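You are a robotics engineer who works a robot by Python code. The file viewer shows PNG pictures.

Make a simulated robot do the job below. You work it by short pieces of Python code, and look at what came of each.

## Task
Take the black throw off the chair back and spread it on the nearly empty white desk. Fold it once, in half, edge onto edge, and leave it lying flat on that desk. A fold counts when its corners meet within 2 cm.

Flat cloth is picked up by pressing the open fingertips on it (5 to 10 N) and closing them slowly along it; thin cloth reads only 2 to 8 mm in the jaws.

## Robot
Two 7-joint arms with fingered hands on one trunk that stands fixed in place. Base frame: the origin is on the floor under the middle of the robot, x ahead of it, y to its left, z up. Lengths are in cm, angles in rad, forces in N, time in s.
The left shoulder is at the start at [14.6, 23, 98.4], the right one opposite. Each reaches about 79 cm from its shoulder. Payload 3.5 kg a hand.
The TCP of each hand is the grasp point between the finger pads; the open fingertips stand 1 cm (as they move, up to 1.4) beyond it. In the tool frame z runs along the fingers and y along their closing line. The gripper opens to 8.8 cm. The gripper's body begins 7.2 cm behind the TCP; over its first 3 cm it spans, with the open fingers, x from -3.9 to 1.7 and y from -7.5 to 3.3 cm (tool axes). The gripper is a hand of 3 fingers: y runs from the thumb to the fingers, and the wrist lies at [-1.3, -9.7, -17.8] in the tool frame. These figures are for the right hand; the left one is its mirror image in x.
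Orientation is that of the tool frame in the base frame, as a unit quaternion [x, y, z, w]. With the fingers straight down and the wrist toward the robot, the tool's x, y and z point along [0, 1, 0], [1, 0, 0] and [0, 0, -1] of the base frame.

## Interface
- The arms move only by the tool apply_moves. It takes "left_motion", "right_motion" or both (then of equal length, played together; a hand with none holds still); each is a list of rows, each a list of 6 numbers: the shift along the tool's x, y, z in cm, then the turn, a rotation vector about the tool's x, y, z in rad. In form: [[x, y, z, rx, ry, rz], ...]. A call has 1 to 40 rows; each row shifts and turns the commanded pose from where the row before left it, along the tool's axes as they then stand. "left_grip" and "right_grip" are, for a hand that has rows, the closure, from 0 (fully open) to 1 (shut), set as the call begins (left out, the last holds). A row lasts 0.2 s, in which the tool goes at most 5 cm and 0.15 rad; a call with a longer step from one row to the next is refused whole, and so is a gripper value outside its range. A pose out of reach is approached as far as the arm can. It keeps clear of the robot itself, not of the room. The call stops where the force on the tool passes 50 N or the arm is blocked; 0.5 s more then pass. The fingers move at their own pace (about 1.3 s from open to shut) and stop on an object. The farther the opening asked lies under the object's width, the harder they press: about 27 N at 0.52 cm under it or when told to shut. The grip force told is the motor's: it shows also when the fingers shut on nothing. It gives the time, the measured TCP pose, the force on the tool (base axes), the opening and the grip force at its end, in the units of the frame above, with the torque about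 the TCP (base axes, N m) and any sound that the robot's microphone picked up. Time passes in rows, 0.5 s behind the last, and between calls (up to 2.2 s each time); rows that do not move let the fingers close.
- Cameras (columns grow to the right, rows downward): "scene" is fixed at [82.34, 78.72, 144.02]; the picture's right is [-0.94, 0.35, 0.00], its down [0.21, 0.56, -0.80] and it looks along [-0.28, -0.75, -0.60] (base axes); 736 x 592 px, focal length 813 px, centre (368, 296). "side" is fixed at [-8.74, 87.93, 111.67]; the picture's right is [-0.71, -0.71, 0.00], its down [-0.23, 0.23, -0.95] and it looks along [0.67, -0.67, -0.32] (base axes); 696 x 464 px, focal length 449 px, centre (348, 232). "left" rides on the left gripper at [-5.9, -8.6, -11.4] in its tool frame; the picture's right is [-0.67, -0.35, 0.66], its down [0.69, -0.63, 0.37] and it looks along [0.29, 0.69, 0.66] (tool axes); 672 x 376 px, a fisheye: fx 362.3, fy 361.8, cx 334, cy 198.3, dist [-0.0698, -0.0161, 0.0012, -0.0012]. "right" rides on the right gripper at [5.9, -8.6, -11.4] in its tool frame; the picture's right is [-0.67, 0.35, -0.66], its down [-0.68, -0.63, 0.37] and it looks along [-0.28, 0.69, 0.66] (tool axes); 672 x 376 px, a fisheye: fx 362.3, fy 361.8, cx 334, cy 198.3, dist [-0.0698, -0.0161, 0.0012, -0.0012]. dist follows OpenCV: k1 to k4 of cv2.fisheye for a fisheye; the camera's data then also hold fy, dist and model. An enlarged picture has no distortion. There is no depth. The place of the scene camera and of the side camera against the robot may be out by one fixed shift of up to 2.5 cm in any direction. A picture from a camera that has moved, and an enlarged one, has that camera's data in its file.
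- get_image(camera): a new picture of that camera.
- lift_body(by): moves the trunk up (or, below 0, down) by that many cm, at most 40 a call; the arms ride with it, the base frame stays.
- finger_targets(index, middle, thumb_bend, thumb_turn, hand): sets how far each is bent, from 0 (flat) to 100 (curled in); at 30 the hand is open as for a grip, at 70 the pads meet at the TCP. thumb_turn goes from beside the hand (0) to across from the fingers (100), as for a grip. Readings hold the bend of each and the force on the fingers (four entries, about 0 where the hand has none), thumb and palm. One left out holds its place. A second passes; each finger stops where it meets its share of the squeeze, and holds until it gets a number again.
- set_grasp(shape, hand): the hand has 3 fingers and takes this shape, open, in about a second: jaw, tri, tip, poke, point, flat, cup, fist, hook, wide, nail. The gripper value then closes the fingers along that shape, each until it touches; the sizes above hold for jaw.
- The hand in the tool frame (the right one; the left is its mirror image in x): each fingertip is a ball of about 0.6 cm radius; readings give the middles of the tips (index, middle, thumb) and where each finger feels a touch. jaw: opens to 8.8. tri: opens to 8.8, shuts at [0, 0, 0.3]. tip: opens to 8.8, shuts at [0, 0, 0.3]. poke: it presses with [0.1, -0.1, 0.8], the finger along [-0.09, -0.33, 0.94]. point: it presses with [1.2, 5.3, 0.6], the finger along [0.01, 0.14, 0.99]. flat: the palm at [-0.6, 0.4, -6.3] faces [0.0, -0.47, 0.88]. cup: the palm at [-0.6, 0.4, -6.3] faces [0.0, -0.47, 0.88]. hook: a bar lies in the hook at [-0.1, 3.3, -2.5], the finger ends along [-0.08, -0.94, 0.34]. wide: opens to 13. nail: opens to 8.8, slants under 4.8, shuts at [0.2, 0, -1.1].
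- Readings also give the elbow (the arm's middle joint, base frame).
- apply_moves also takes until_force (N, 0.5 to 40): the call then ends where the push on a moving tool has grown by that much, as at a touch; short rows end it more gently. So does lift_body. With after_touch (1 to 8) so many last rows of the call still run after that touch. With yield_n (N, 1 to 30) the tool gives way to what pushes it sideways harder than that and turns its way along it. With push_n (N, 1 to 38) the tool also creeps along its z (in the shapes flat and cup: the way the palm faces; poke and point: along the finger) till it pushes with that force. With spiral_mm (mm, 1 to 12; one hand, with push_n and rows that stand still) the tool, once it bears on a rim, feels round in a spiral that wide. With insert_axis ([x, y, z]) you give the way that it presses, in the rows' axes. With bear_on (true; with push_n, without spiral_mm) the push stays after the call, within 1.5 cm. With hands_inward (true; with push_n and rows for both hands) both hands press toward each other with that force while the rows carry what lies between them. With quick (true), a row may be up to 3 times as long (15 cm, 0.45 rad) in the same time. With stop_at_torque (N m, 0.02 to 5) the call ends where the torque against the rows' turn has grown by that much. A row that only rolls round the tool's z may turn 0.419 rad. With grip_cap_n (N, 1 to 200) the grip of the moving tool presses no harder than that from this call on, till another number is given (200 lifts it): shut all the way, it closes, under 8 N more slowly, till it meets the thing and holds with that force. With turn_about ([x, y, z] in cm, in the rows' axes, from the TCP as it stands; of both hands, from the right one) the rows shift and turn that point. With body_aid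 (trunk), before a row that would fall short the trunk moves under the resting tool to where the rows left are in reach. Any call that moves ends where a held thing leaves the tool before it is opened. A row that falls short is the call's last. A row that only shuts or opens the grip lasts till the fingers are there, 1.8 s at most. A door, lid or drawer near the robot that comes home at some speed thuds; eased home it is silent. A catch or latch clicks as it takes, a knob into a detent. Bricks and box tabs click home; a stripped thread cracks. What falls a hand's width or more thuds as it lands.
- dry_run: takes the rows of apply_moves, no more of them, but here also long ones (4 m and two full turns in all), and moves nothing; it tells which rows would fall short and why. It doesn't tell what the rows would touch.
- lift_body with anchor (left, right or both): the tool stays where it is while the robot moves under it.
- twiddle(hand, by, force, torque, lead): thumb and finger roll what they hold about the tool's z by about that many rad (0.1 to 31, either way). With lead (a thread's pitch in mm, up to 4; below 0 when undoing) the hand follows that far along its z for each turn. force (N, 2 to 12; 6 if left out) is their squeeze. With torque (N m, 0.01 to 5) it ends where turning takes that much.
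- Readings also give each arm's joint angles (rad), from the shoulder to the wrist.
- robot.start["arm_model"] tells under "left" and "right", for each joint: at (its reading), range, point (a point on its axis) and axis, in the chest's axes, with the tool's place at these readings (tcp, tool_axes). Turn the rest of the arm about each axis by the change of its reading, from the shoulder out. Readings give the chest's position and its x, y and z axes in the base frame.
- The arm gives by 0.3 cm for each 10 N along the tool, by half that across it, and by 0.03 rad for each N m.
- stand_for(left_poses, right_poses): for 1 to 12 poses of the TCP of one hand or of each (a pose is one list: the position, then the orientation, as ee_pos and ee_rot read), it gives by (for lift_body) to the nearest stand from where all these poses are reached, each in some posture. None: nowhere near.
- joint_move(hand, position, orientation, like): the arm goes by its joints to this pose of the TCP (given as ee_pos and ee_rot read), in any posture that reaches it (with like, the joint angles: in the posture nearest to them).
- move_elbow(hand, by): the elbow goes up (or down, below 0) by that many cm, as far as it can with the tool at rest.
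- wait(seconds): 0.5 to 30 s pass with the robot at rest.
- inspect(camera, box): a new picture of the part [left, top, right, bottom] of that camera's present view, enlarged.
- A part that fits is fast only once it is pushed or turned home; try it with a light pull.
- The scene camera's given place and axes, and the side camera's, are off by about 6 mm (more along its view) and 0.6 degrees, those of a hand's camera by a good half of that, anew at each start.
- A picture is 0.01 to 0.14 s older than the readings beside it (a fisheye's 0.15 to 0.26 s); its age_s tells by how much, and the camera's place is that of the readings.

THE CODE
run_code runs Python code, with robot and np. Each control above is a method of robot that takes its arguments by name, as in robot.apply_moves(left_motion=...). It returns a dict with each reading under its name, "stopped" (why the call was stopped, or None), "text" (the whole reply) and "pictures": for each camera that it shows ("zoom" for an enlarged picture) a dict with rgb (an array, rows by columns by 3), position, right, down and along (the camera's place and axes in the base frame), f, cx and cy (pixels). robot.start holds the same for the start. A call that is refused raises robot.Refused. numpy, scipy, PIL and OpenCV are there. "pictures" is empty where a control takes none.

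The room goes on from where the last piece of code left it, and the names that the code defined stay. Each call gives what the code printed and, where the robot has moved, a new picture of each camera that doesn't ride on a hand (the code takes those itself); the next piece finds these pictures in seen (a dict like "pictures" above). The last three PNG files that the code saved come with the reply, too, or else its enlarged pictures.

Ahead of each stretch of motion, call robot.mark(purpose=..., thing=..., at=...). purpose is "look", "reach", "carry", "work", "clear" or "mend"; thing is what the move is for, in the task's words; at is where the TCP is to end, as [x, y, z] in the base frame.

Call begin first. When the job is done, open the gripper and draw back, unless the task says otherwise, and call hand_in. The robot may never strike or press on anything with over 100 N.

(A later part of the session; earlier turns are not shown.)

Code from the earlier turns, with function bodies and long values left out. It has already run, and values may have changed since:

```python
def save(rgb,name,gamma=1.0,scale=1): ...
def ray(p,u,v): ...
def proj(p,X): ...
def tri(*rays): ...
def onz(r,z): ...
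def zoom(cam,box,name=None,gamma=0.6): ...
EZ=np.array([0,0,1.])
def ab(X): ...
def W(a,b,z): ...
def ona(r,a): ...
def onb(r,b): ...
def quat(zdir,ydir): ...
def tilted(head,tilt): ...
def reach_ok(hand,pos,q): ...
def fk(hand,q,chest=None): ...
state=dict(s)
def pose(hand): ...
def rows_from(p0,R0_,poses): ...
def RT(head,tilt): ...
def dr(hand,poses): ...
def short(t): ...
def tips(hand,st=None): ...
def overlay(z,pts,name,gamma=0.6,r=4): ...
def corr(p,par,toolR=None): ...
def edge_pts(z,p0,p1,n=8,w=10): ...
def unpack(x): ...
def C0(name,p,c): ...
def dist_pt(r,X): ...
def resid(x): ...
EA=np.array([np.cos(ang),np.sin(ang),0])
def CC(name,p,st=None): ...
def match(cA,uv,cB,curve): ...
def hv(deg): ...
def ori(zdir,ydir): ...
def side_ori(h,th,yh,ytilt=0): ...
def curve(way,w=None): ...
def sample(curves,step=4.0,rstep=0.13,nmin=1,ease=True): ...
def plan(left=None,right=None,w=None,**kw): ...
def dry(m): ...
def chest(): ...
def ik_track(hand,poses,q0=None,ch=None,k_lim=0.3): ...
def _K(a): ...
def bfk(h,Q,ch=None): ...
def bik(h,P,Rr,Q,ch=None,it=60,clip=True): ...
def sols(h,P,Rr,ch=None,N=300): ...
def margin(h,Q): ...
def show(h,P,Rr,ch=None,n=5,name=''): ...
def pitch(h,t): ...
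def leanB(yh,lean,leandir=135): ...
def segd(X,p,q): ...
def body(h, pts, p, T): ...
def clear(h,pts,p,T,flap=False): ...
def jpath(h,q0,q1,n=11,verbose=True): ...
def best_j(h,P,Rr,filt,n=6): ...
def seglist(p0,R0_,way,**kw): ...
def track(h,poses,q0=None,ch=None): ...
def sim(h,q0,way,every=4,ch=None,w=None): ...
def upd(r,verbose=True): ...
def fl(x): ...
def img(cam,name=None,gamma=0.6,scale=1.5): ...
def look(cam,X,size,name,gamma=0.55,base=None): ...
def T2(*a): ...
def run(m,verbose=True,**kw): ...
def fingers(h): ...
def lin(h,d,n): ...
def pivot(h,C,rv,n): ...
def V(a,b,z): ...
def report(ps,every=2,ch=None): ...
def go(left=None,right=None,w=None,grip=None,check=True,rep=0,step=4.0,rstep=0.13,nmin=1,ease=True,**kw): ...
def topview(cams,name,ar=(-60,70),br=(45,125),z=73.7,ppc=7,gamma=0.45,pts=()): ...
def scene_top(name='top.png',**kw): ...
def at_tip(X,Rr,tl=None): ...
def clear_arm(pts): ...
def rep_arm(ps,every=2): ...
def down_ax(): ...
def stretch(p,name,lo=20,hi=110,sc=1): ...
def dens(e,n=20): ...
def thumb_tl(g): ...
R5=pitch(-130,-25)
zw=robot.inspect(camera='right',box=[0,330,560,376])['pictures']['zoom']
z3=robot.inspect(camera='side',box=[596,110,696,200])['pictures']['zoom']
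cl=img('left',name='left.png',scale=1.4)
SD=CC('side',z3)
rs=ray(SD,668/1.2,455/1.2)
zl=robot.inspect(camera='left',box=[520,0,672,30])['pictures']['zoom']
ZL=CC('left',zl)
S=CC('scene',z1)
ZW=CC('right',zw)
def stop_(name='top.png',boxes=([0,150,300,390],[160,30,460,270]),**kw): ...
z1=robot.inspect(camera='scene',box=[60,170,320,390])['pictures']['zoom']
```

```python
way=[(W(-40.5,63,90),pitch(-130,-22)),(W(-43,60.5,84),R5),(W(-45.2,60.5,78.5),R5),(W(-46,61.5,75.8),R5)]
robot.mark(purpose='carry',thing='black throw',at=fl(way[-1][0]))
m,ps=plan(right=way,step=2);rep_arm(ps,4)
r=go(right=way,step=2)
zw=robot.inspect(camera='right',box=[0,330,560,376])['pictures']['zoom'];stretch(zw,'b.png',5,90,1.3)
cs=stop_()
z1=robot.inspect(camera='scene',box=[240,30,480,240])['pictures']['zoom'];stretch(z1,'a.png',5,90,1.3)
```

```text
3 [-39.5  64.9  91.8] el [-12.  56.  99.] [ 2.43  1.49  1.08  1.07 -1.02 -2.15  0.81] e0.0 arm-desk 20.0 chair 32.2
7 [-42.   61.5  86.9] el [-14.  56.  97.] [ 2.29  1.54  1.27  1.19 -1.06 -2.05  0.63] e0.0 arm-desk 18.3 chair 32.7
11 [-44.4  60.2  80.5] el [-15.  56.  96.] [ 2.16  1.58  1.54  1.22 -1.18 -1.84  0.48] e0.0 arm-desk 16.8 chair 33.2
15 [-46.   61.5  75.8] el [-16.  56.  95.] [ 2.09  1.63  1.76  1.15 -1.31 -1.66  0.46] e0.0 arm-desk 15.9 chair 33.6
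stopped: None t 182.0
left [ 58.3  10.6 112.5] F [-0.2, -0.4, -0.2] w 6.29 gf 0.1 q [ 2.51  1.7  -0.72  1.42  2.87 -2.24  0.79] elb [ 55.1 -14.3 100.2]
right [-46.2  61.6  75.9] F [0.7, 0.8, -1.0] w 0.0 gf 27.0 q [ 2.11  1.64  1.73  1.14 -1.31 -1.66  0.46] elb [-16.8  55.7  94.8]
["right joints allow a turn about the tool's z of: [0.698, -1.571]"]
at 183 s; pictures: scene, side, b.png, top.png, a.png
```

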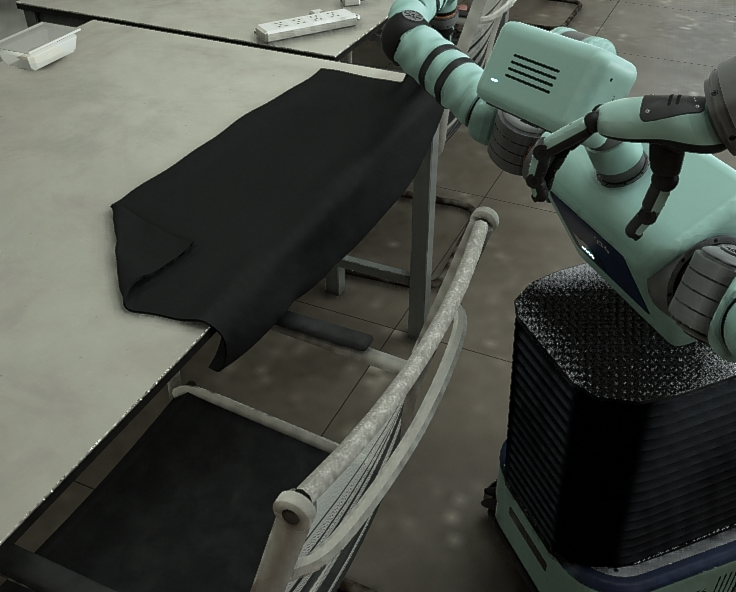

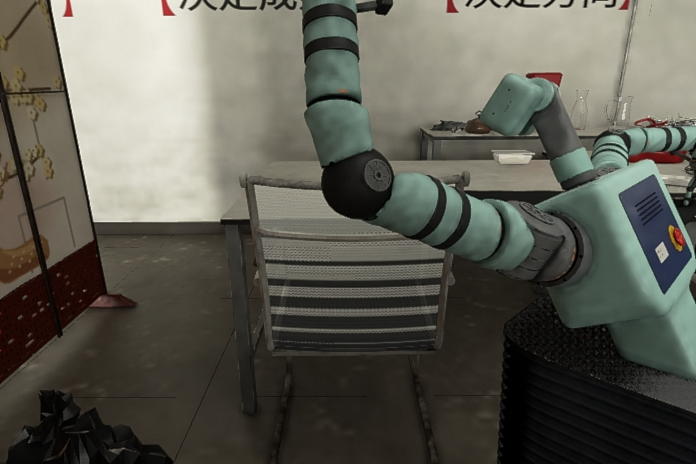

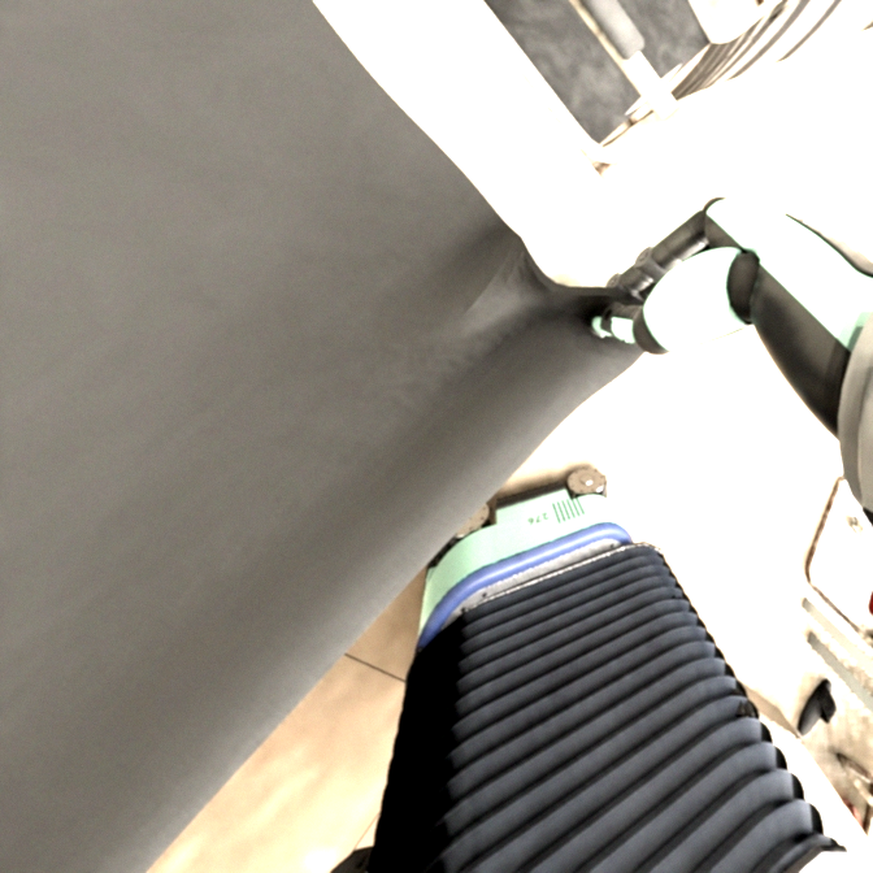

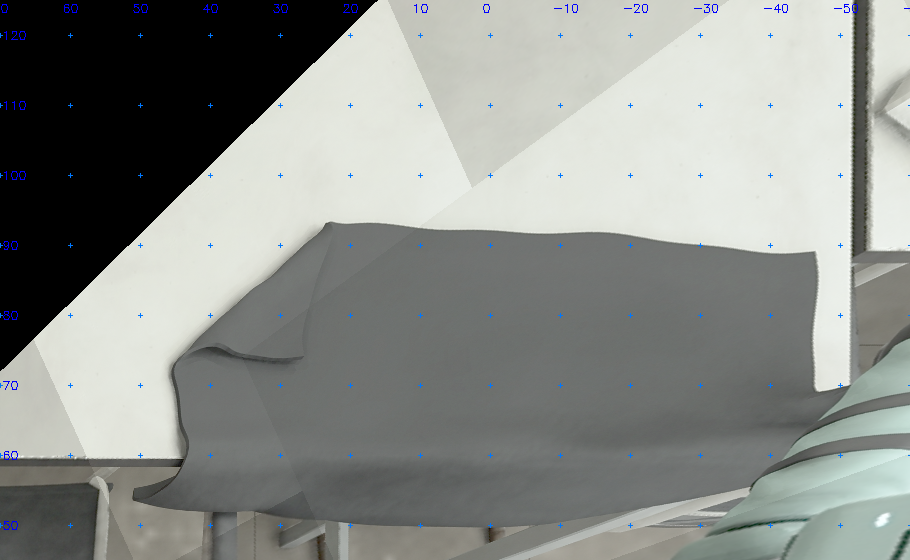

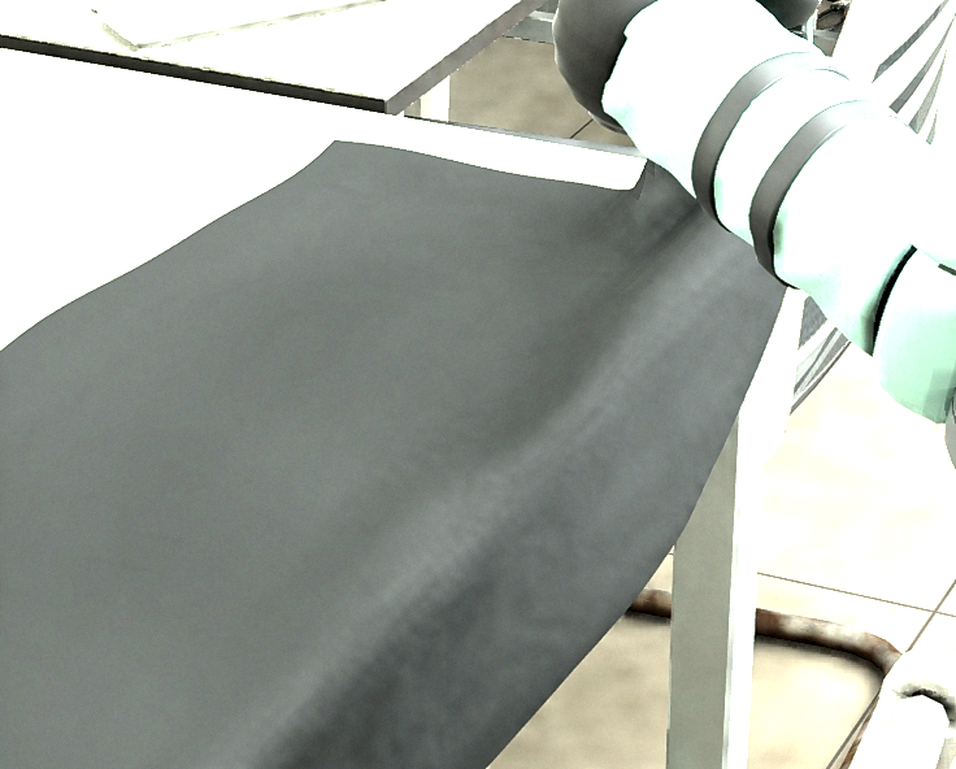

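```python
p0,Rn=pose('right')
robot.mark(purpose='clear',thing='black throw',at=fl(p0-2.5*EA+9*EZ))
rows=lin('right',-0.6*EA+0.4*EZ,3)+lin('right',-1.6*EA+1.6*EZ,2)+lin('right',-0.3*EA+7*EZ,3)
r=run({'right_motion':rows},right_grip=0.35)
zw=robot.inspect(camera='right',box=[0,330,560,376])['pictures']['zoom'];stretch(zw,'b.png',5,90,1.3)
cs=stop_()
z1=robot.inspect(camera='scene',box=[240,30,480,240])['pictures']['zoom'];stretch(z1,'a.png',5,90,1.3)
```

```text
stopped: None t 184.9
left [ 58.3  10.6 112.5] F [1.0, -0.1, -0.3] w 6.29 gf 0.1 q [ 2.51  1.7  -0.72  1.42  2.87 -2.24  0.79] elb [ 55.1 -14.3 100.2]
right [-48.7  61.5  84.9] F [0.2, -0.4, 0.1] w 5.51 gf 0.1 q [ 2.15  1.84  1.36  0.77 -0.92 -2.08  0.78] elb [-21.5  52.2  96.2]
["right joints allow a turn about the tool's z of: [0.349, -1.222]"]
at 186 s; pictures: scene, side, b.png, top.png, a.png
```

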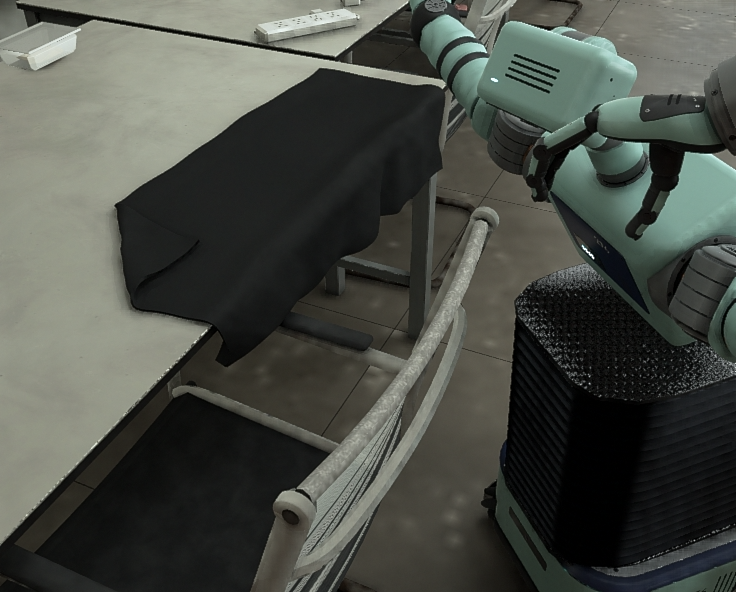

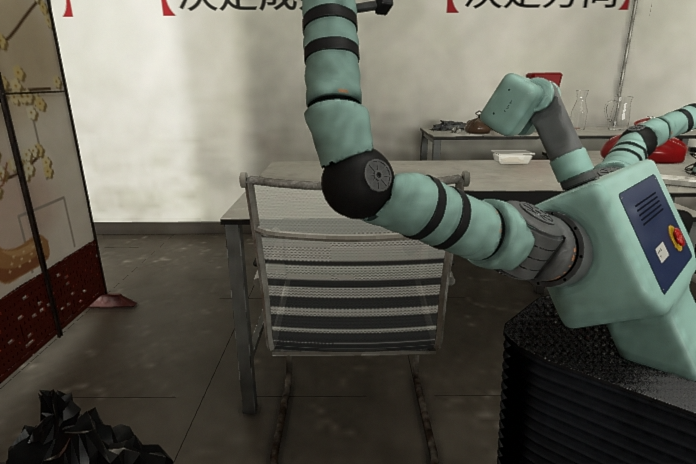

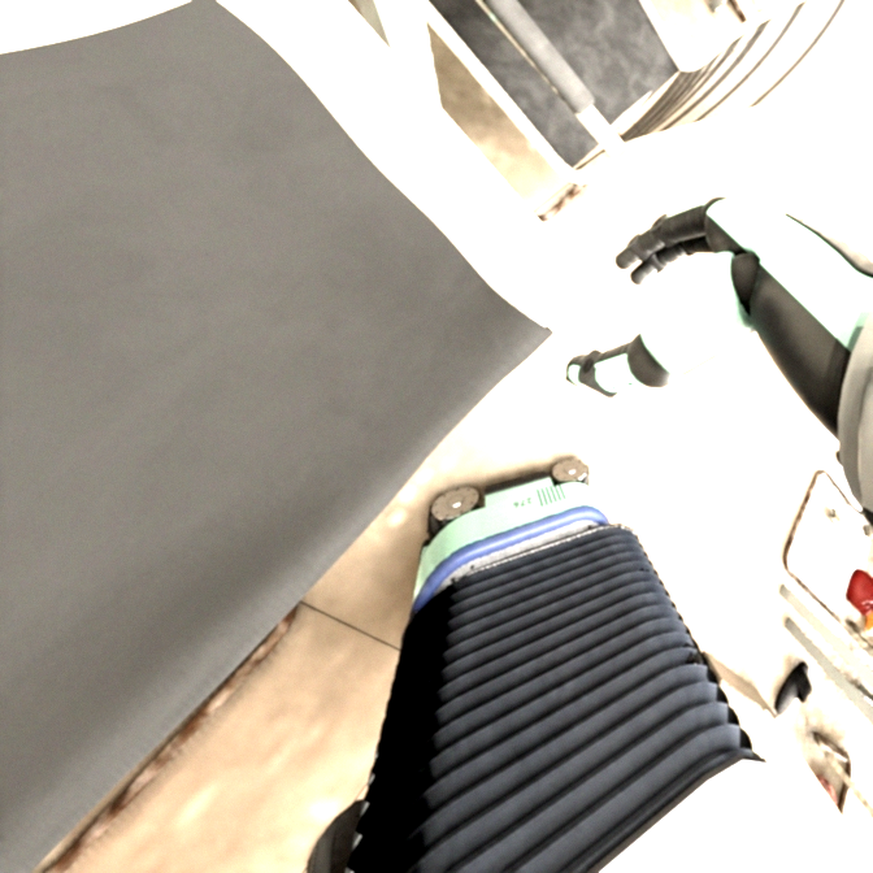

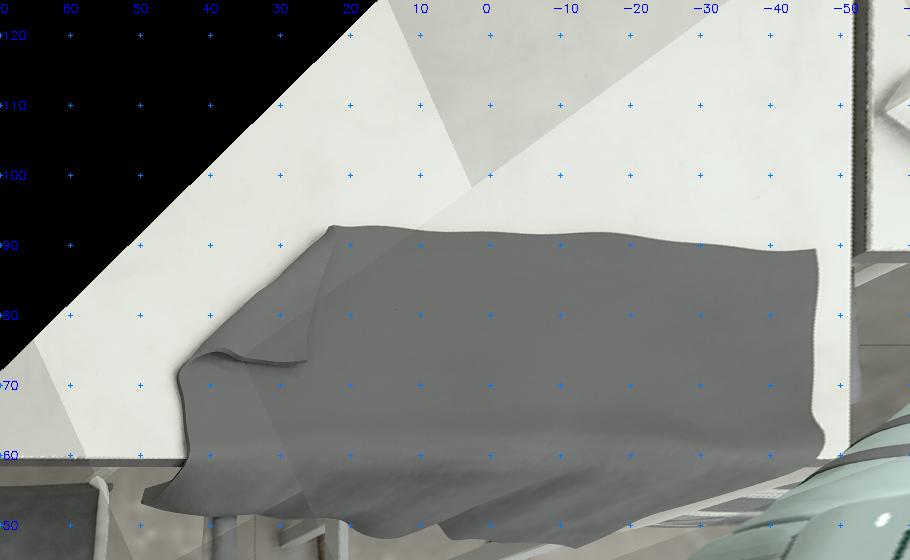

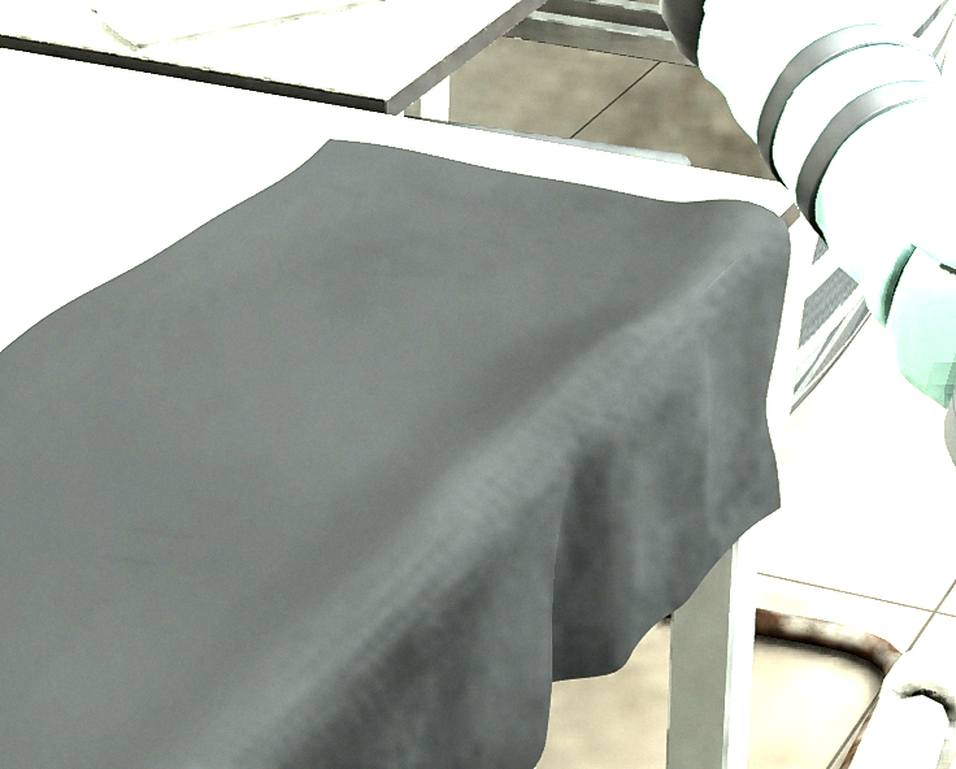

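```python
R6=pitch(-5,36)
tl=np.array([0,-3.78,0.31])
pre=at_tip(W(23.5,68.8,79.5),R6,tl)
way=[(W(-40,64,90),pitch(-112,-15)),(W(-15,68,91),pitch(-70,5)),(W(12,70,88),pitch(-28,24)),pre]
robot.mark(purpose='reach',thing='black throw',at=fl(pre[0]))
m,ps=plan(right=way,step=4.5,rstep=0.14);rep_arm(ps,3);dry(m)
z1=robot.inspect(camera='scene',box=[90,180,260,330])['pictures']['zoom'];stretch(z1,'a.png',5,70,1.2);S=CC('scene',z1)
zl=look('left',W(30,78,75),70,'left.png',0.5)
```

```text
2 [-42.6  63.3  89.3] el [-14.  57.  96.] [ 2.11  1.55  1.25  1.16 -0.79 -2.14  0.51] e0.0 arm-desk 16.8 chair 33.2
5 [-33.5  65.4  90.5] el [-5. 59. 94.] [ 2.06  1.23  1.21  1.57 -0.67 -2.19  0.21] e0.0 arm-desk 14.6 chair 30.9
8 [-21.7  67.2  90.9] el [ 6. 58. 92.] [ 2.06  0.87  1.14  1.93 -0.53 -2.26  0.  ] e0.0 arm-desk 12.7 chair 27.7
11 [-8.9 68.6 90.8] el [16. 54. 89.] [ 2.07  0.5   1.08  2.16 -0.4  -2.3  -0.09] e0.0 arm-desk 11.5 chair 20.7
14 [ 4.1 69.5 89.4] el [22. 46. 85.] [ 2.04  0.14  1.08  2.28 -0.22 -2.23 -0.12] e0.0 arm-desk 12.9 chair 13.4
17 [15.  70.2 87.2] el [24. 40. 81.] [ 1.94 -0.09  1.1   2.28  0.01 -2.09 -0.17] e0.0 arm-desk 14.3 chair 6.7
20 [23.2 70.8 83.2] el [24. 37. 76.] [ 1.79 -0.21  1.14  2.21  0.28 -1.9  -0.27] e0.0 arm-desk 11.0 chair 3.8
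21 [25.3 71.  82. ] el [23. 37. 74.] [ 1.74 -0.24  1.14  2.18  0.36 -1.84 -0.32] e0.0 arm-desk 9.5 chair 3.6
22 rows: ['every row is in reach']
at 186 s; pictures: scene, side, a.png, left.png
```

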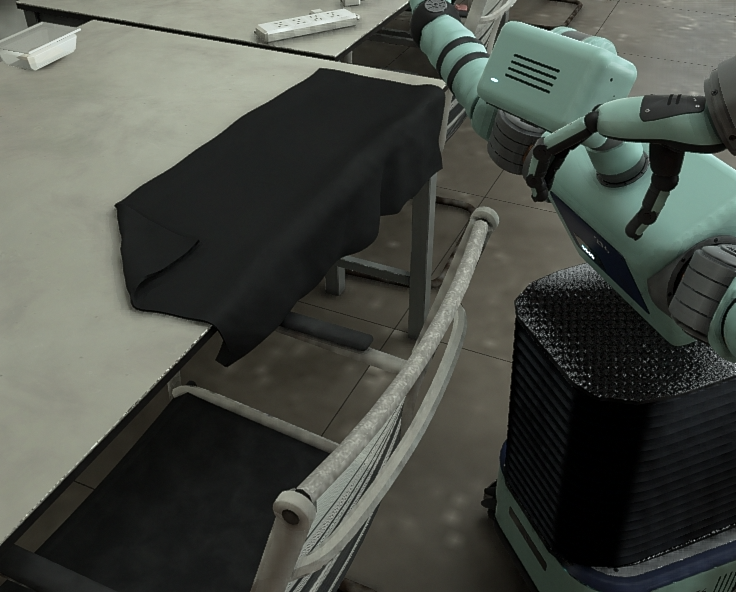

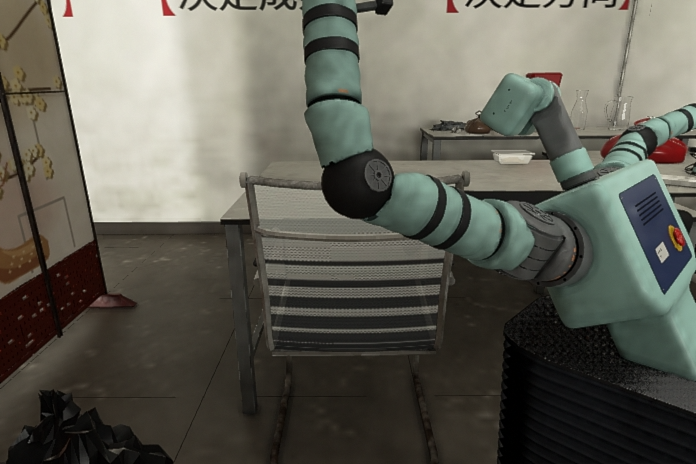

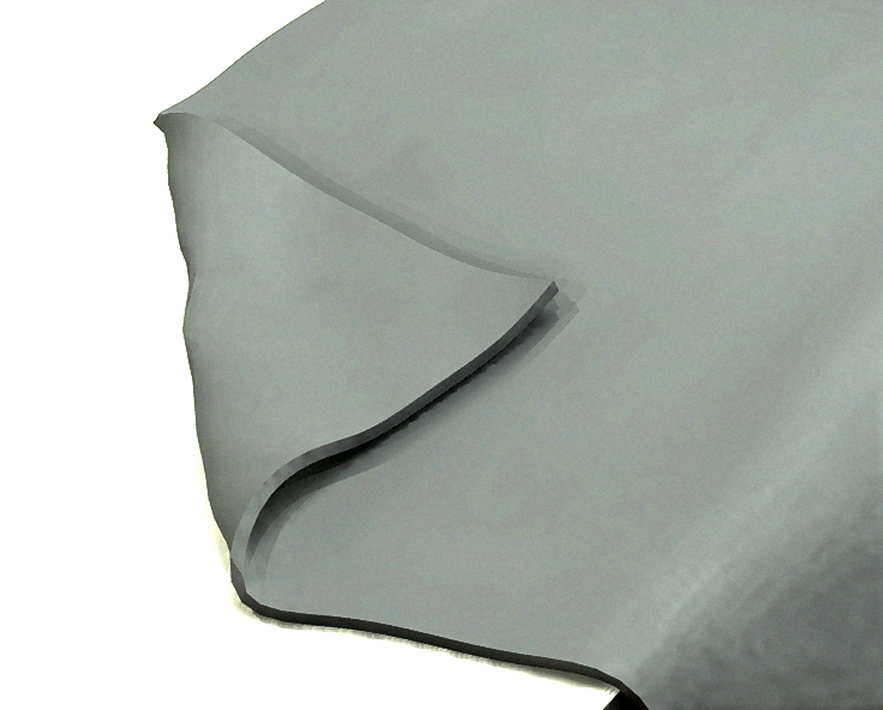

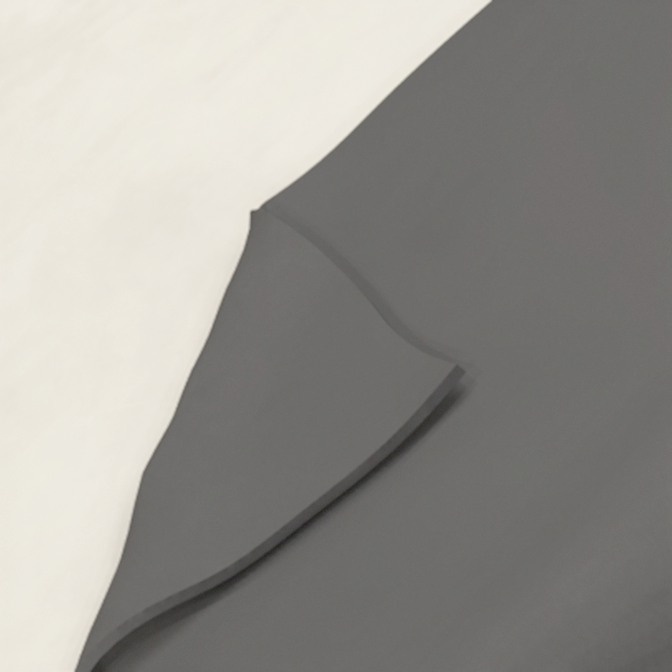

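```python
print('A',T2(ray(S,553/1.2,282/1.2),ray(zl,458,365)))
eS=np.array([(553,282),(500,335),(440,380),(380,422),(330,445),(290,460),(255,495),(235,545)])/1.2
eL=dens(np.array([(458,365),(410,418),(350,474),(290,520),(230,567),(170,596),(120,624),(85,660)],float))
for p in eS:
    r2=ray(S,*p);res=[(tri(ray(zl,*q),r2),q) for q in eL];errs=np.array([np.max(x[0][1]) for x in res]);j=errs.argmin()
    print((p*1.2).round(0),res[j][1].round(0),ab(res[j][0][0]),errs[j].round(2))
for pt in (25,36):
    R6=pitch(-5,pt)
    show('right',*at_tip(W(27,74,74.5),R6,tl),n=7)
show('right',W(40,91,76.5),pitch(-8,38),n=6)
```

```text
A (array([27.3, 72.6, 74.5]), [0.21, 0.21])
[553. 282.] [458. 365.] [27.3 72.6 74.5] 0.21
[500. 335.] [417. 410.] [28.7 74.1 73.1] 0.01
[440. 380.] [356. 468.] [30.9 74.9 72.4] 0.01
[380. 422.] [284. 525.] [33.7 75.3 72.4] 0.01
[330. 445.] [257. 546.] [34.5 76.9 71.5] 0.0
[290. 460.] [248. 553.] [34.5 78.7 70.4] 0.01
[255. 495.] [104. 640.] [40.8 74.4 74.4] 0.0
[235. 545.] [ 87. 658.] [41.7 74.8 73.6] 0.48
 right [29.1 76.5 76.4] 175
    [1.26 0.36 0.47 1.79 2.71 1.77 2.49] elb [ 41. -29.  66.] [ 8.4 48.9 66.4] m 0.15
    [1.39 0.16 0.68 1.79 2.54 1.79 2.24] elb [ 42. -22.  68.] [13.9 45.5 67.5] m 0.32
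    [ 1.21  1.26 -0.36  1.78 -2.86  1.29 -2.68] elb [ 35. -48.  80.] [-9.1 58.8 79.8] m 0.0
    [ 1.4   1.44 -0.7   1.79 -2.76  1.13 -2.43] elb [ 35. -49.  85.] [-10.3  59.3  85.4] m 0.11
    [-0.68  2.33  1.04  1.64 -2.59  0.7  -1.84] elb [ 34. -45.  97.] [-8.3 56.1 97.1] m 0.24
    [ 2.78  1.39 -2.57  1.79 -2.79  0.63 -1.45] elb [ 36. -44. 102.] [ -5.9  56.2 102.4] m 0.0
    [2.78 0.25 2.57 1.79 2.27 0.88 0.89] elb [ 43. -15. 104.] [ 19.7  41.1 104.5] m 0.0
    [ 1.26  0.37  0.46  1.79  0.68 -1.77  0.47] elb [ 40. -29.  66.] [ 8.  49.1 66.4] m 0.73
    [ 1.53  0.    0.9   1.8   0.35 -1.75 -0.03] elb [ 43. -17.  70.] [18.4 42.6 70.2] m 0.4
    [ 1.82 -0.15  1.28  1.81  0.11 -1.63 -0.42] elb [ 44. -11.  77.] [23.5 39.2 76.8] m 0.25
    [ 1.49  1.49 -0.84  1.8   0.99 -1.07  1.38] elb [ 35. -49.  87.] [-10.5  59.3  87.2] m 0.71
    [ 2.01  1.57 -1.52  1.81  0.92 -0.9   1.56] elb [ 35. -49.  93.] [-10.   58.8  93.2] m 0.7
    [-0.41  2.43  0.66  1.65  0.84 -0.59  1.86] elb [ 34. -43. 100.] [ -6.4  54.8 100.4] m 0.14
    [ 2.78  0.25  2.57  1.79 -0.41 -0.88 -1.8 ] elb [ 43. -15. 104.] [ 19.7  41.1 104.5] m 0.0
 right [28.8 76.2 77. ] 142
    [1.14 0.34 0.45 1.89 2.86 1.51 2.64] elb [ 38. -29.  64.] [ 5.9 47.4 63.8] m 0.0
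    [1.14 0.36 0.44 1.89 2.86 1.5  2.65] elb [ 38. -30.  64.] [ 5.7 47.6 63.8] m 0.0
    [1.36 0.02 0.78 1.9  2.69 1.55 2.19] elb [ 40. -19.  66.] [15.1 42.  66.1] m 0.17
    [ 1.97 -0.24  1.56  1.92  2.52  1.46  1.52] elb [44. -8. 80.] [25.3 36.4 79.7] m 0.16
    [ 2.1  -0.23  1.72  1.92  2.5   1.43  1.4 ] elb [44. -7. 83.] [26.1 36.1 83.1] m 0.17
    [ 2.36 -0.15  2.04  1.91  2.48  1.34  1.15] elb [44. -7. 90.] [26.3 36.5 90.1] m 0.25
    [2.74 0.2  2.57 1.9  2.5  1.13 0.61] elb [ 44. -14. 103.] [ 20.9  40.6 103.1] m 0.0
    [ 1.14  0.36  0.44  1.89  0.6  -1.5   0.39] elb [ 38. -30.  64.] [ 5.6 47.6 63.8] m 0.62
    [ 1.32  0.06  0.73  1.9   0.49 -1.55  0.02] elb [ 40. -20.  65.] [13.9 42.7 65.5] m 0.46
    [ 1.01  0.86  0.07  1.88  0.7  -1.33  0.89] elb [ 35. -43.  69.] [-5.7 54.5 69. ] m 0.63
    [ 1.13  1.36 -0.43  1.89  0.69 -1.09  1.39] elb [ 33. -50.  81.] [-11.8  58.4  80.9] m 0.62
    [ 1.83  1.61 -1.4   1.92  0.55 -0.93  1.84] elb [ 33. -50.  92.] [-11.6  58.6  91.7] m 0.59
    [-0.44  2.38  0.67  1.77  0.41 -0.76  2.29] elb [ 34. -44. 100.] [-7.8 55.2 99.5] m 0.19
    [-0.24  2.57  0.31  1.78  0.27 -0.72  2.66] elb [ 35. -40. 103.] [ -4.   52.9 103.5] m 0.0
 right [40.  91.  76.5] 147
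    [1.73 0.36 0.82 0.78 2.86 0.72 2.54] elb [ 48. -25.  78.] [15.7 51.6 78.2] m 0.0
    [1.77 0.33 0.96 0.78 2.81 0.72 2.44] elb [ 48. -24.  79.] [16.7 51.  78.9] m 0.05
    [1.94 0.25 1.44 0.79 2.65 0.66 2.1 ] elb [ 49. -21.  82.] [19.1 49.6 82.3] m 0.21
    [2.05 0.26 1.74 0.79 2.57 0.61 1.88] elb [ 49. -21.  85.] [19.8 49.3 85.1] m 0.29
    [2.29 0.4  2.46 0.78 2.47 0.44 1.31] elb [ 49. -23.  91.] [18.5 50.6 91.4] m 0.11
    [ 2.26  0.92 -2.34  0.78 -2.86  0.24 -1.03] elb [ 47. -34.  93.] [ 8.8 57.1 93. ] m 0.0
    [ 1.63  0.51  0.37  0.77  0.29 -0.72  0.11] elb [ 47. -29.  77.] [12.3 53.8 77.3] m 0.74
    [ 1.78  0.32  0.99  0.78  0.03 -0.71 -0.35] elb [ 48. -24.  79.] [16.9 50.9 79. ] m 0.72
    [ 1.67  0.86 -0.57  0.77  0.6  -0.6   0.74] elb [ 46. -36.  81.] [ 6.6 57.8 81.1] m 0.74
    [ 1.75  0.94 -0.89  0.78  0.66 -0.54  0.94] elb [ 46. -37.  83.] [ 5.8 58.5 83.4] m 0.75
    [ 1.93  1.01 -1.41  0.79  0.7  -0.43  1.28] elb [ 46. -37.  87.] [ 5.7 58.8 87.2] m 0.75
    [ 2.31  0.86 -2.57  0.78  0.2  -0.22  2.62] elb [ 47. -33.  94.] [10.1 56.3 93.9] m 0.0
at 186 s; pictures: none, as the robot has not moved
```

```python
R6=pitch(20,30)
pre=at_tip(W(22.5,70.5,78),R6,tl)
way=[(W(-40,65,89),pitch(-112,-18)),(W(-15,71,89),pitch(-65,-2)),(W(10,73,86),pitch(-12,17)),pre]
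m,ps=plan(right=way,step=4.5,rstep=0.14)
def rep_q(ps,q0=None,every=3):
    tr_=track('right',ps['right'],q0=q0)
    for i in sorted(set(list(range(every-1,len(tr_),every))+[len(tr_)-1])):
        q,pts,e,er=tr_[i];print(i,ab(ps['right'][i][0]),'el',ab(pts[3]).round(0),q.round(2),'e%.1f'%e,'arm-desk',clear_arm(pts),'chair',clear('right',pts,ps['right'][i][0],ps['right'][i][1].as_matrix())['chair'])
    return tr_[-1][0]
rep_q(ps,every=5)
Q,pts=sols('right',*pose('right'),N=600)
k=(Q[:,5]<0)&(Q[:,2]>0)&(Q[:,0]>1.5);Q=Q[k];pts=pts[k]
for j in np.argsort(Q[:,0])[::max(1,len(Q)//6)]:
    print('start',Q[j].round(2),ab(pts[j,3]));rep_q(ps,Q[j],every=40)
```

```text
4 [-35.9  66.3  89. ] el [-8. 59. 95.] [ 2.08  1.33  1.27  1.38 -0.73 -2.17  0.32] e0.0 arm-desk 15.3 chair 31.6
9 [-17.3  70.6  89. ] el [ 8. 58. 91.] [ 2.08  0.77  1.2   1.86 -0.51 -2.26 -0.03] e0.0 arm-desk 12.4 chair 26.6
14 [ 0.6 72.7 87.7] el [19. 50. 90.] [ 2.16  0.34  1.28  2.07 -0.19 -2.31 -0.29] e0.0 arm-desk 13.8 chair 18.8
19 [16.  72.8 84.3] el [24. 44. 89.] [ 2.19  0.07  1.51  2.07  0.2  -2.32 -0.52] e0.0 arm-desk 14.9 chair 11.5
23 [25.3 71.8 80.2] el [25. 42. 87.] [ 2.17 -0.02  1.7   1.94  0.48 -2.33 -0.67] e0.0 arm-desk 10.6 chair 8.8
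start [ 1.53  1.81  1.84  0.8  -0.74 -2.19  0.85] [-21.9  52.7  94.2]
23 [25.3 71.8 80.2] el [22. 44. 77.] [ 1.82  0.01  1.32  1.94  0.93 -2.49 -0.18] e0.0 arm-desk 6.4 chair 7.3
start [ 1.72  1.82  1.7   0.79 -0.8  -2.15  0.82] [-21.6  52.7  94.7]
23 [25.3 71.8 80.2] el [23. 43. 80.] [ 1.92 -0.01  1.42  1.94  0.81 -2.47 -0.31] e0.0 arm-desk 7.7 chair 8.9
start [ 2.18  1.82  1.34  0.79 -0.94 -2.06  0.77] [-21.2  52.7  95.9]
23 [25.3 71.8 80.2] el [25. 42. 87.] [ 2.19 -0.01  1.72  1.94  0.45 -2.32 -0.7 ] e0.0 arm-desk 10.8 chair 8.9
start [ 2.44  1.8   1.15  0.8  -1.03 -2.01  0.75] [-20.9  52.6  96.8]
23 [25.3 71.8 80.2] el [24. 41. 92.] [ 2.35  0.02  1.88  1.94  0.23 -2.19 -0.94] e0.0 arm-desk 11.7 chair 9.7
start [ 2.91  1.75  0.87  0.82 -1.27 -1.88  0.7 ] [-20.5  52.2  98.8]
23 [25.3 71.8 80.2] el [ 22.  42. 100.] [ 2.61  0.16  2.17  1.93 -0.14 -1.9  -1.36] e0.0 arm-desk 11.7 chair 12.3
start [ 2.97  1.74  0.84  0.83 -1.31 -1.86  0.69] [-20.5  52.1  99.1]
23 [25.3 71.8 80.2] el [ 21.  42. 101.] [ 2.64  0.18  2.21  1.93 -0.19 -1.86 -1.41] e0.0 arm-desk 11.7 chair 12.3
start [ 2.97  1.74  0.84  0.83 -1.31 -1.86  0.69] [-20.5  52.1  99.1]
23 [25.3 71.8 80.2] el [ 21.  42. 101.] [ 2.64  0.18  2.21  1.93 -0.19 -1.86 -1.41] e0.0 arm-desk 11.7 chair 12.3
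at 186 s; pictures: none, as the robot has not moved
```

```python
robot.mark(purpose='reach',thing='black throw',at=fl(pre[0]))
r=go(right=way,grip=0.28,step=4.5,rstep=0.14)
fingers('right')
z2=robot.inspect(camera='right',box=[130,170,360,376])['pictures']['zoom'];stretch(z2,'b.png',5,55,1.3);Z=CC('right',z2)
z1=robot.inspect(camera='scene',box=[90,180,260,330])['pictures']['zoom'];stretch(z1,'a.png',5,70,1.2);S=CC('scene',z1)
```

```text
stopped: None t 192.1
left [ 58.3  10.5 112.5] F [-0.6, -0.8, 0.4] w 6.29 gf 0.0 q [ 2.5   1.71 -0.72  1.43  2.87 -2.22  0.78] elb [ 54.9 -14.6 100.6]
right [25.3 72.  80.6] F [0.4, -0.6, 0.0] w 6.11 gf 0.0 q [ 2.06 -0.01  1.56  1.94  0.66 -2.45 -0.47] elb [24.5 42.4 84.3]
["right joints allow a turn about the tool's z of: [0.0, -2.793]"]
right tips [array([28.6, 73. , 82.1]), array([27.9, 74.3, 82.1]), array([22.5, 70.7, 78.5])] ff [0.0, 0.1, 0.0, 0.0, 0.0, 0.0] bend [42.0, 42.0, 43.0, 99.0]
at 192 s; pictures: scene, side, b.png, a.png
```

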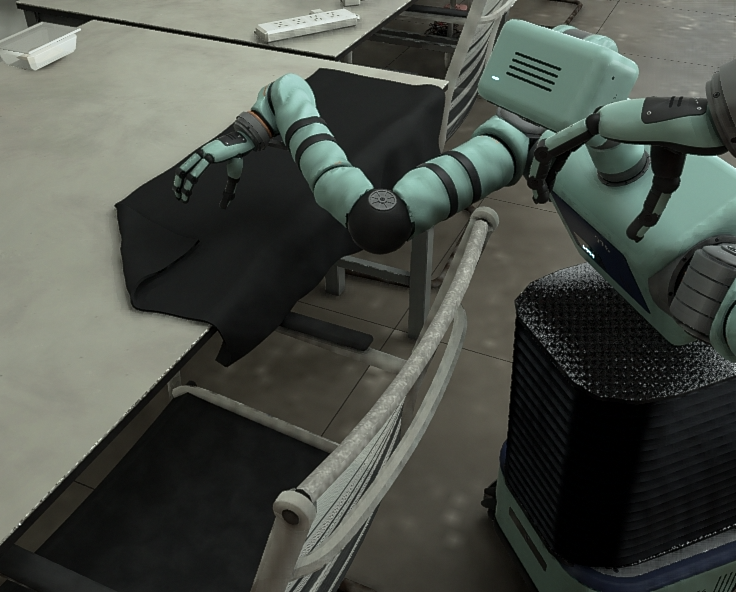

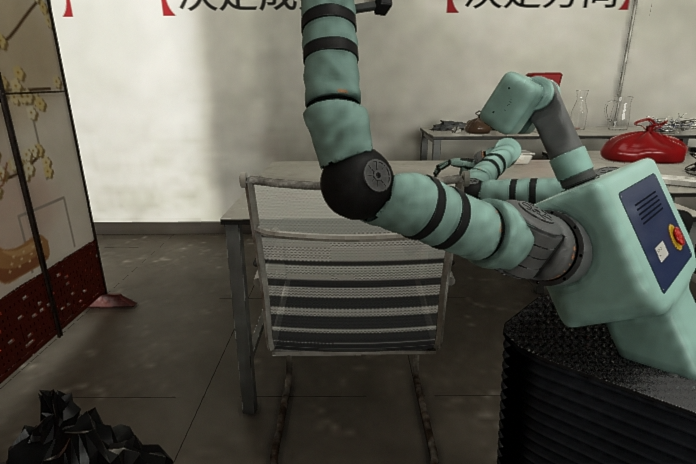

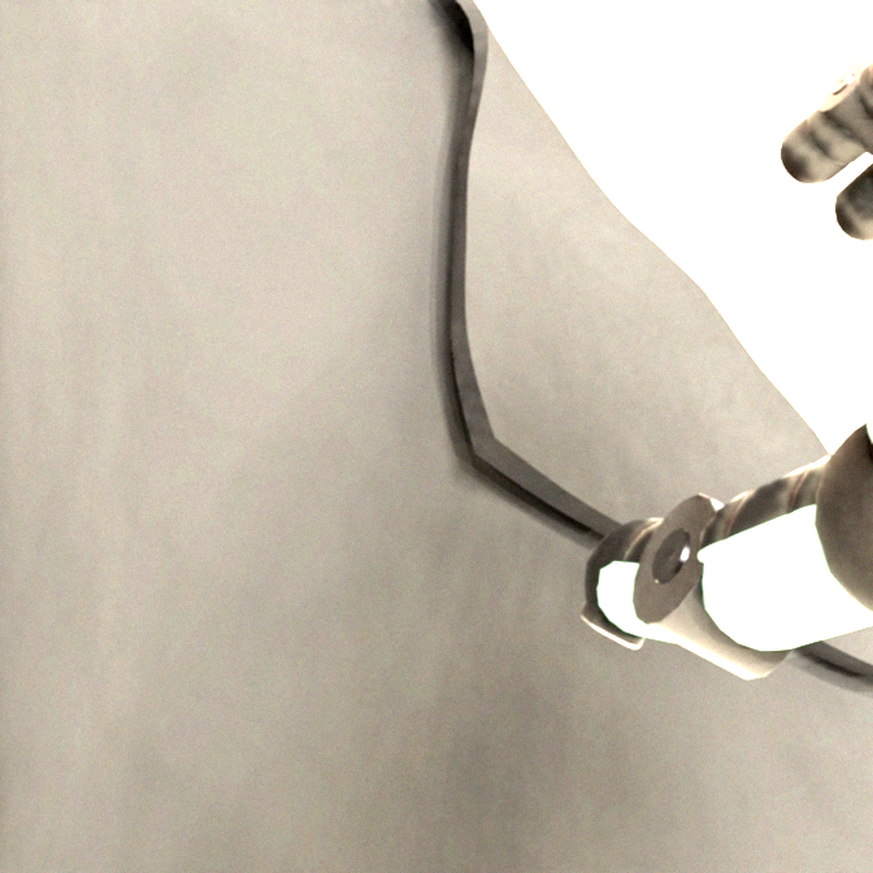

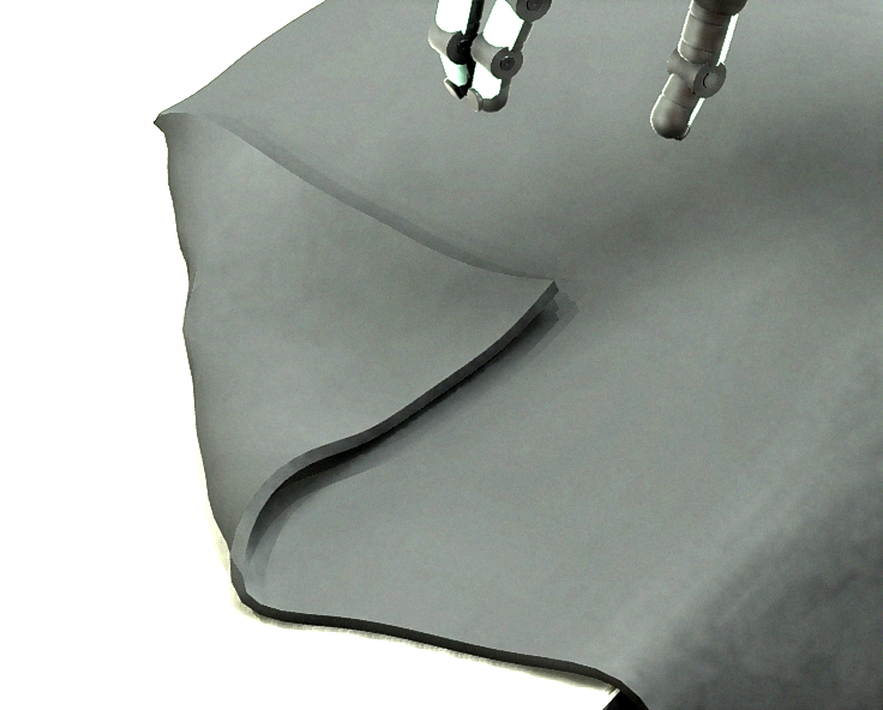

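```python
print('A top',T2(ray(S,553/1.2,282/1.2),ray(Z,494/1.3,437/1.3)),'A bottom',T2(ray(S,558/1.2,291/1.2),ray(Z,474/1.3,455/1.3)))
eZ=dens(np.array([(494,437),(475,380),(466,320),(466,230),(472,140),(487,60),(485,20),(470,0)],float)/1.3)
for p in eS:
    r2=ray(S,*p);res=[(tri(ray(Z,*q),r2),q) for q in eZ];errs=np.array([np.max(x[0][1]) for x in res]);j=errs.argmin()
    print((p*1.2).round(0),(res[j][1]*1.3).round(0),ab(res[j][0][0]),errs[j].round(2))
print('thumb check',proj(S,tips('right')[2])*1.2,proj(Z,tips('right')[2])*1.3)
```

```text
A top (array([27.6, 72.3, 74.9]), [0.06, 0.06]) A bottom (array([27.5, 72.3, 74.5]), [0.08, 0.08])
[553. 282.] [469. 180.] [30.5 70.  77.4] 0.0
[500. 335.] [489. 423.] [29.2 73.5 73.6] 0.0
[440. 380.] [469. 190.] [34.  72.3 75.1] 0.0
[380. 422.] [472. 140.] [36.4 72.9 74.8] 0.01
[330. 445.] [474.   6.] [39.7 72.1 76.3] 0.0
[290. 460.] [485.  22.] [40.5 73.  75.9] 0.09
[255. 495.] [485.  22.] [41.7 73.5 75.3] 0.01
[235. 545.] [472. 140.] [41.  75.5 72.3] 0.0
thumb check [670.594 128.505] [634.696 584.939]
at 192 s; pictures: none, as the robot has not moved
```

```python
R7=pitch(18,33)
tl=np.array(state['right_fingertips'][2])
w0=at_tip(W(24.3,71.1,75.2),R7,tl);w1=at_tip(W(25.8,71.9,74.33),R7,tl);w2=at_tip(W(29.8,74.2,74.36),R7,tl)
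robot.mark(purpose='reach',thing='black throw',at=fl(w2[0]))
m,ps=plan(right=[w0,w1,w2],w=[2,1.5,3.5],step=1.2);rep_arm(ps,4)
r=go(right=[w0,w1,w2],w=[2,1.5,3.5],step=1.2,until_force=4)
fingers('right')
z2=robot.inspect(camera='right',box=[170,150,400,376])['pictures']['zoom'];stretch(z2,'b.png',5,50,1.2)
z1=robot.inspect(camera='scene',box=[90,180,260,330])['pictures']['zoom'];stretch(z1,'a.png',5,70,1.2)
```

```text
3 [27.7 72.8 76.9] el [24. 41. 79.] [ 1.9  -0.08  1.53  1.91  0.69 -2.19 -0.56] e0.0 arm-desk 5.4 chair 7.1
7 [31.1 74.8 76.6] el [23. 42. 78.] [ 1.86 -0.07  1.45  1.76  0.6  -1.99 -0.6 ] e0.0 arm-desk 4.4 chair 7.2
9 [32.5 75.6 76.6] el [23. 42. 78.] [ 1.85 -0.05  1.42  1.69  0.57 -1.91 -0.61] e0.0 arm-desk 4.2 chair 7.2
stopped: None t 196.5
left [ 58.3  10.5 112.5] F [1.1, -0.6, 0.9] w 6.29 gf 0.1 q [ 2.5   1.71 -0.72  1.43  2.87 -2.22  0.78] elb [ 54.4 -14.8 100.3]
right [32.5 75.6 76.7] F [-0.3, -0.2, 0.2] w 6.11 gf 0.0 q [ 1.73 -0.02  1.26  1.7   0.69 -1.93 -0.46] elb [21.3 42.8 75.3]
["right joints allow a turn about the tool's z of: [0.524, -4.189]"]
right tips [array([35.7, 76.7, 78.4]), array([35. , 78. , 78.5]), array([29.8, 74.2, 74.5])] ff [0.0, 0.0, 0.0, 0.0, 0.1, 0.0] bend [42.0, 42.0, 43.0, 99.0]
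at 197 s; pictures: scene, side, b.png, a.png
```

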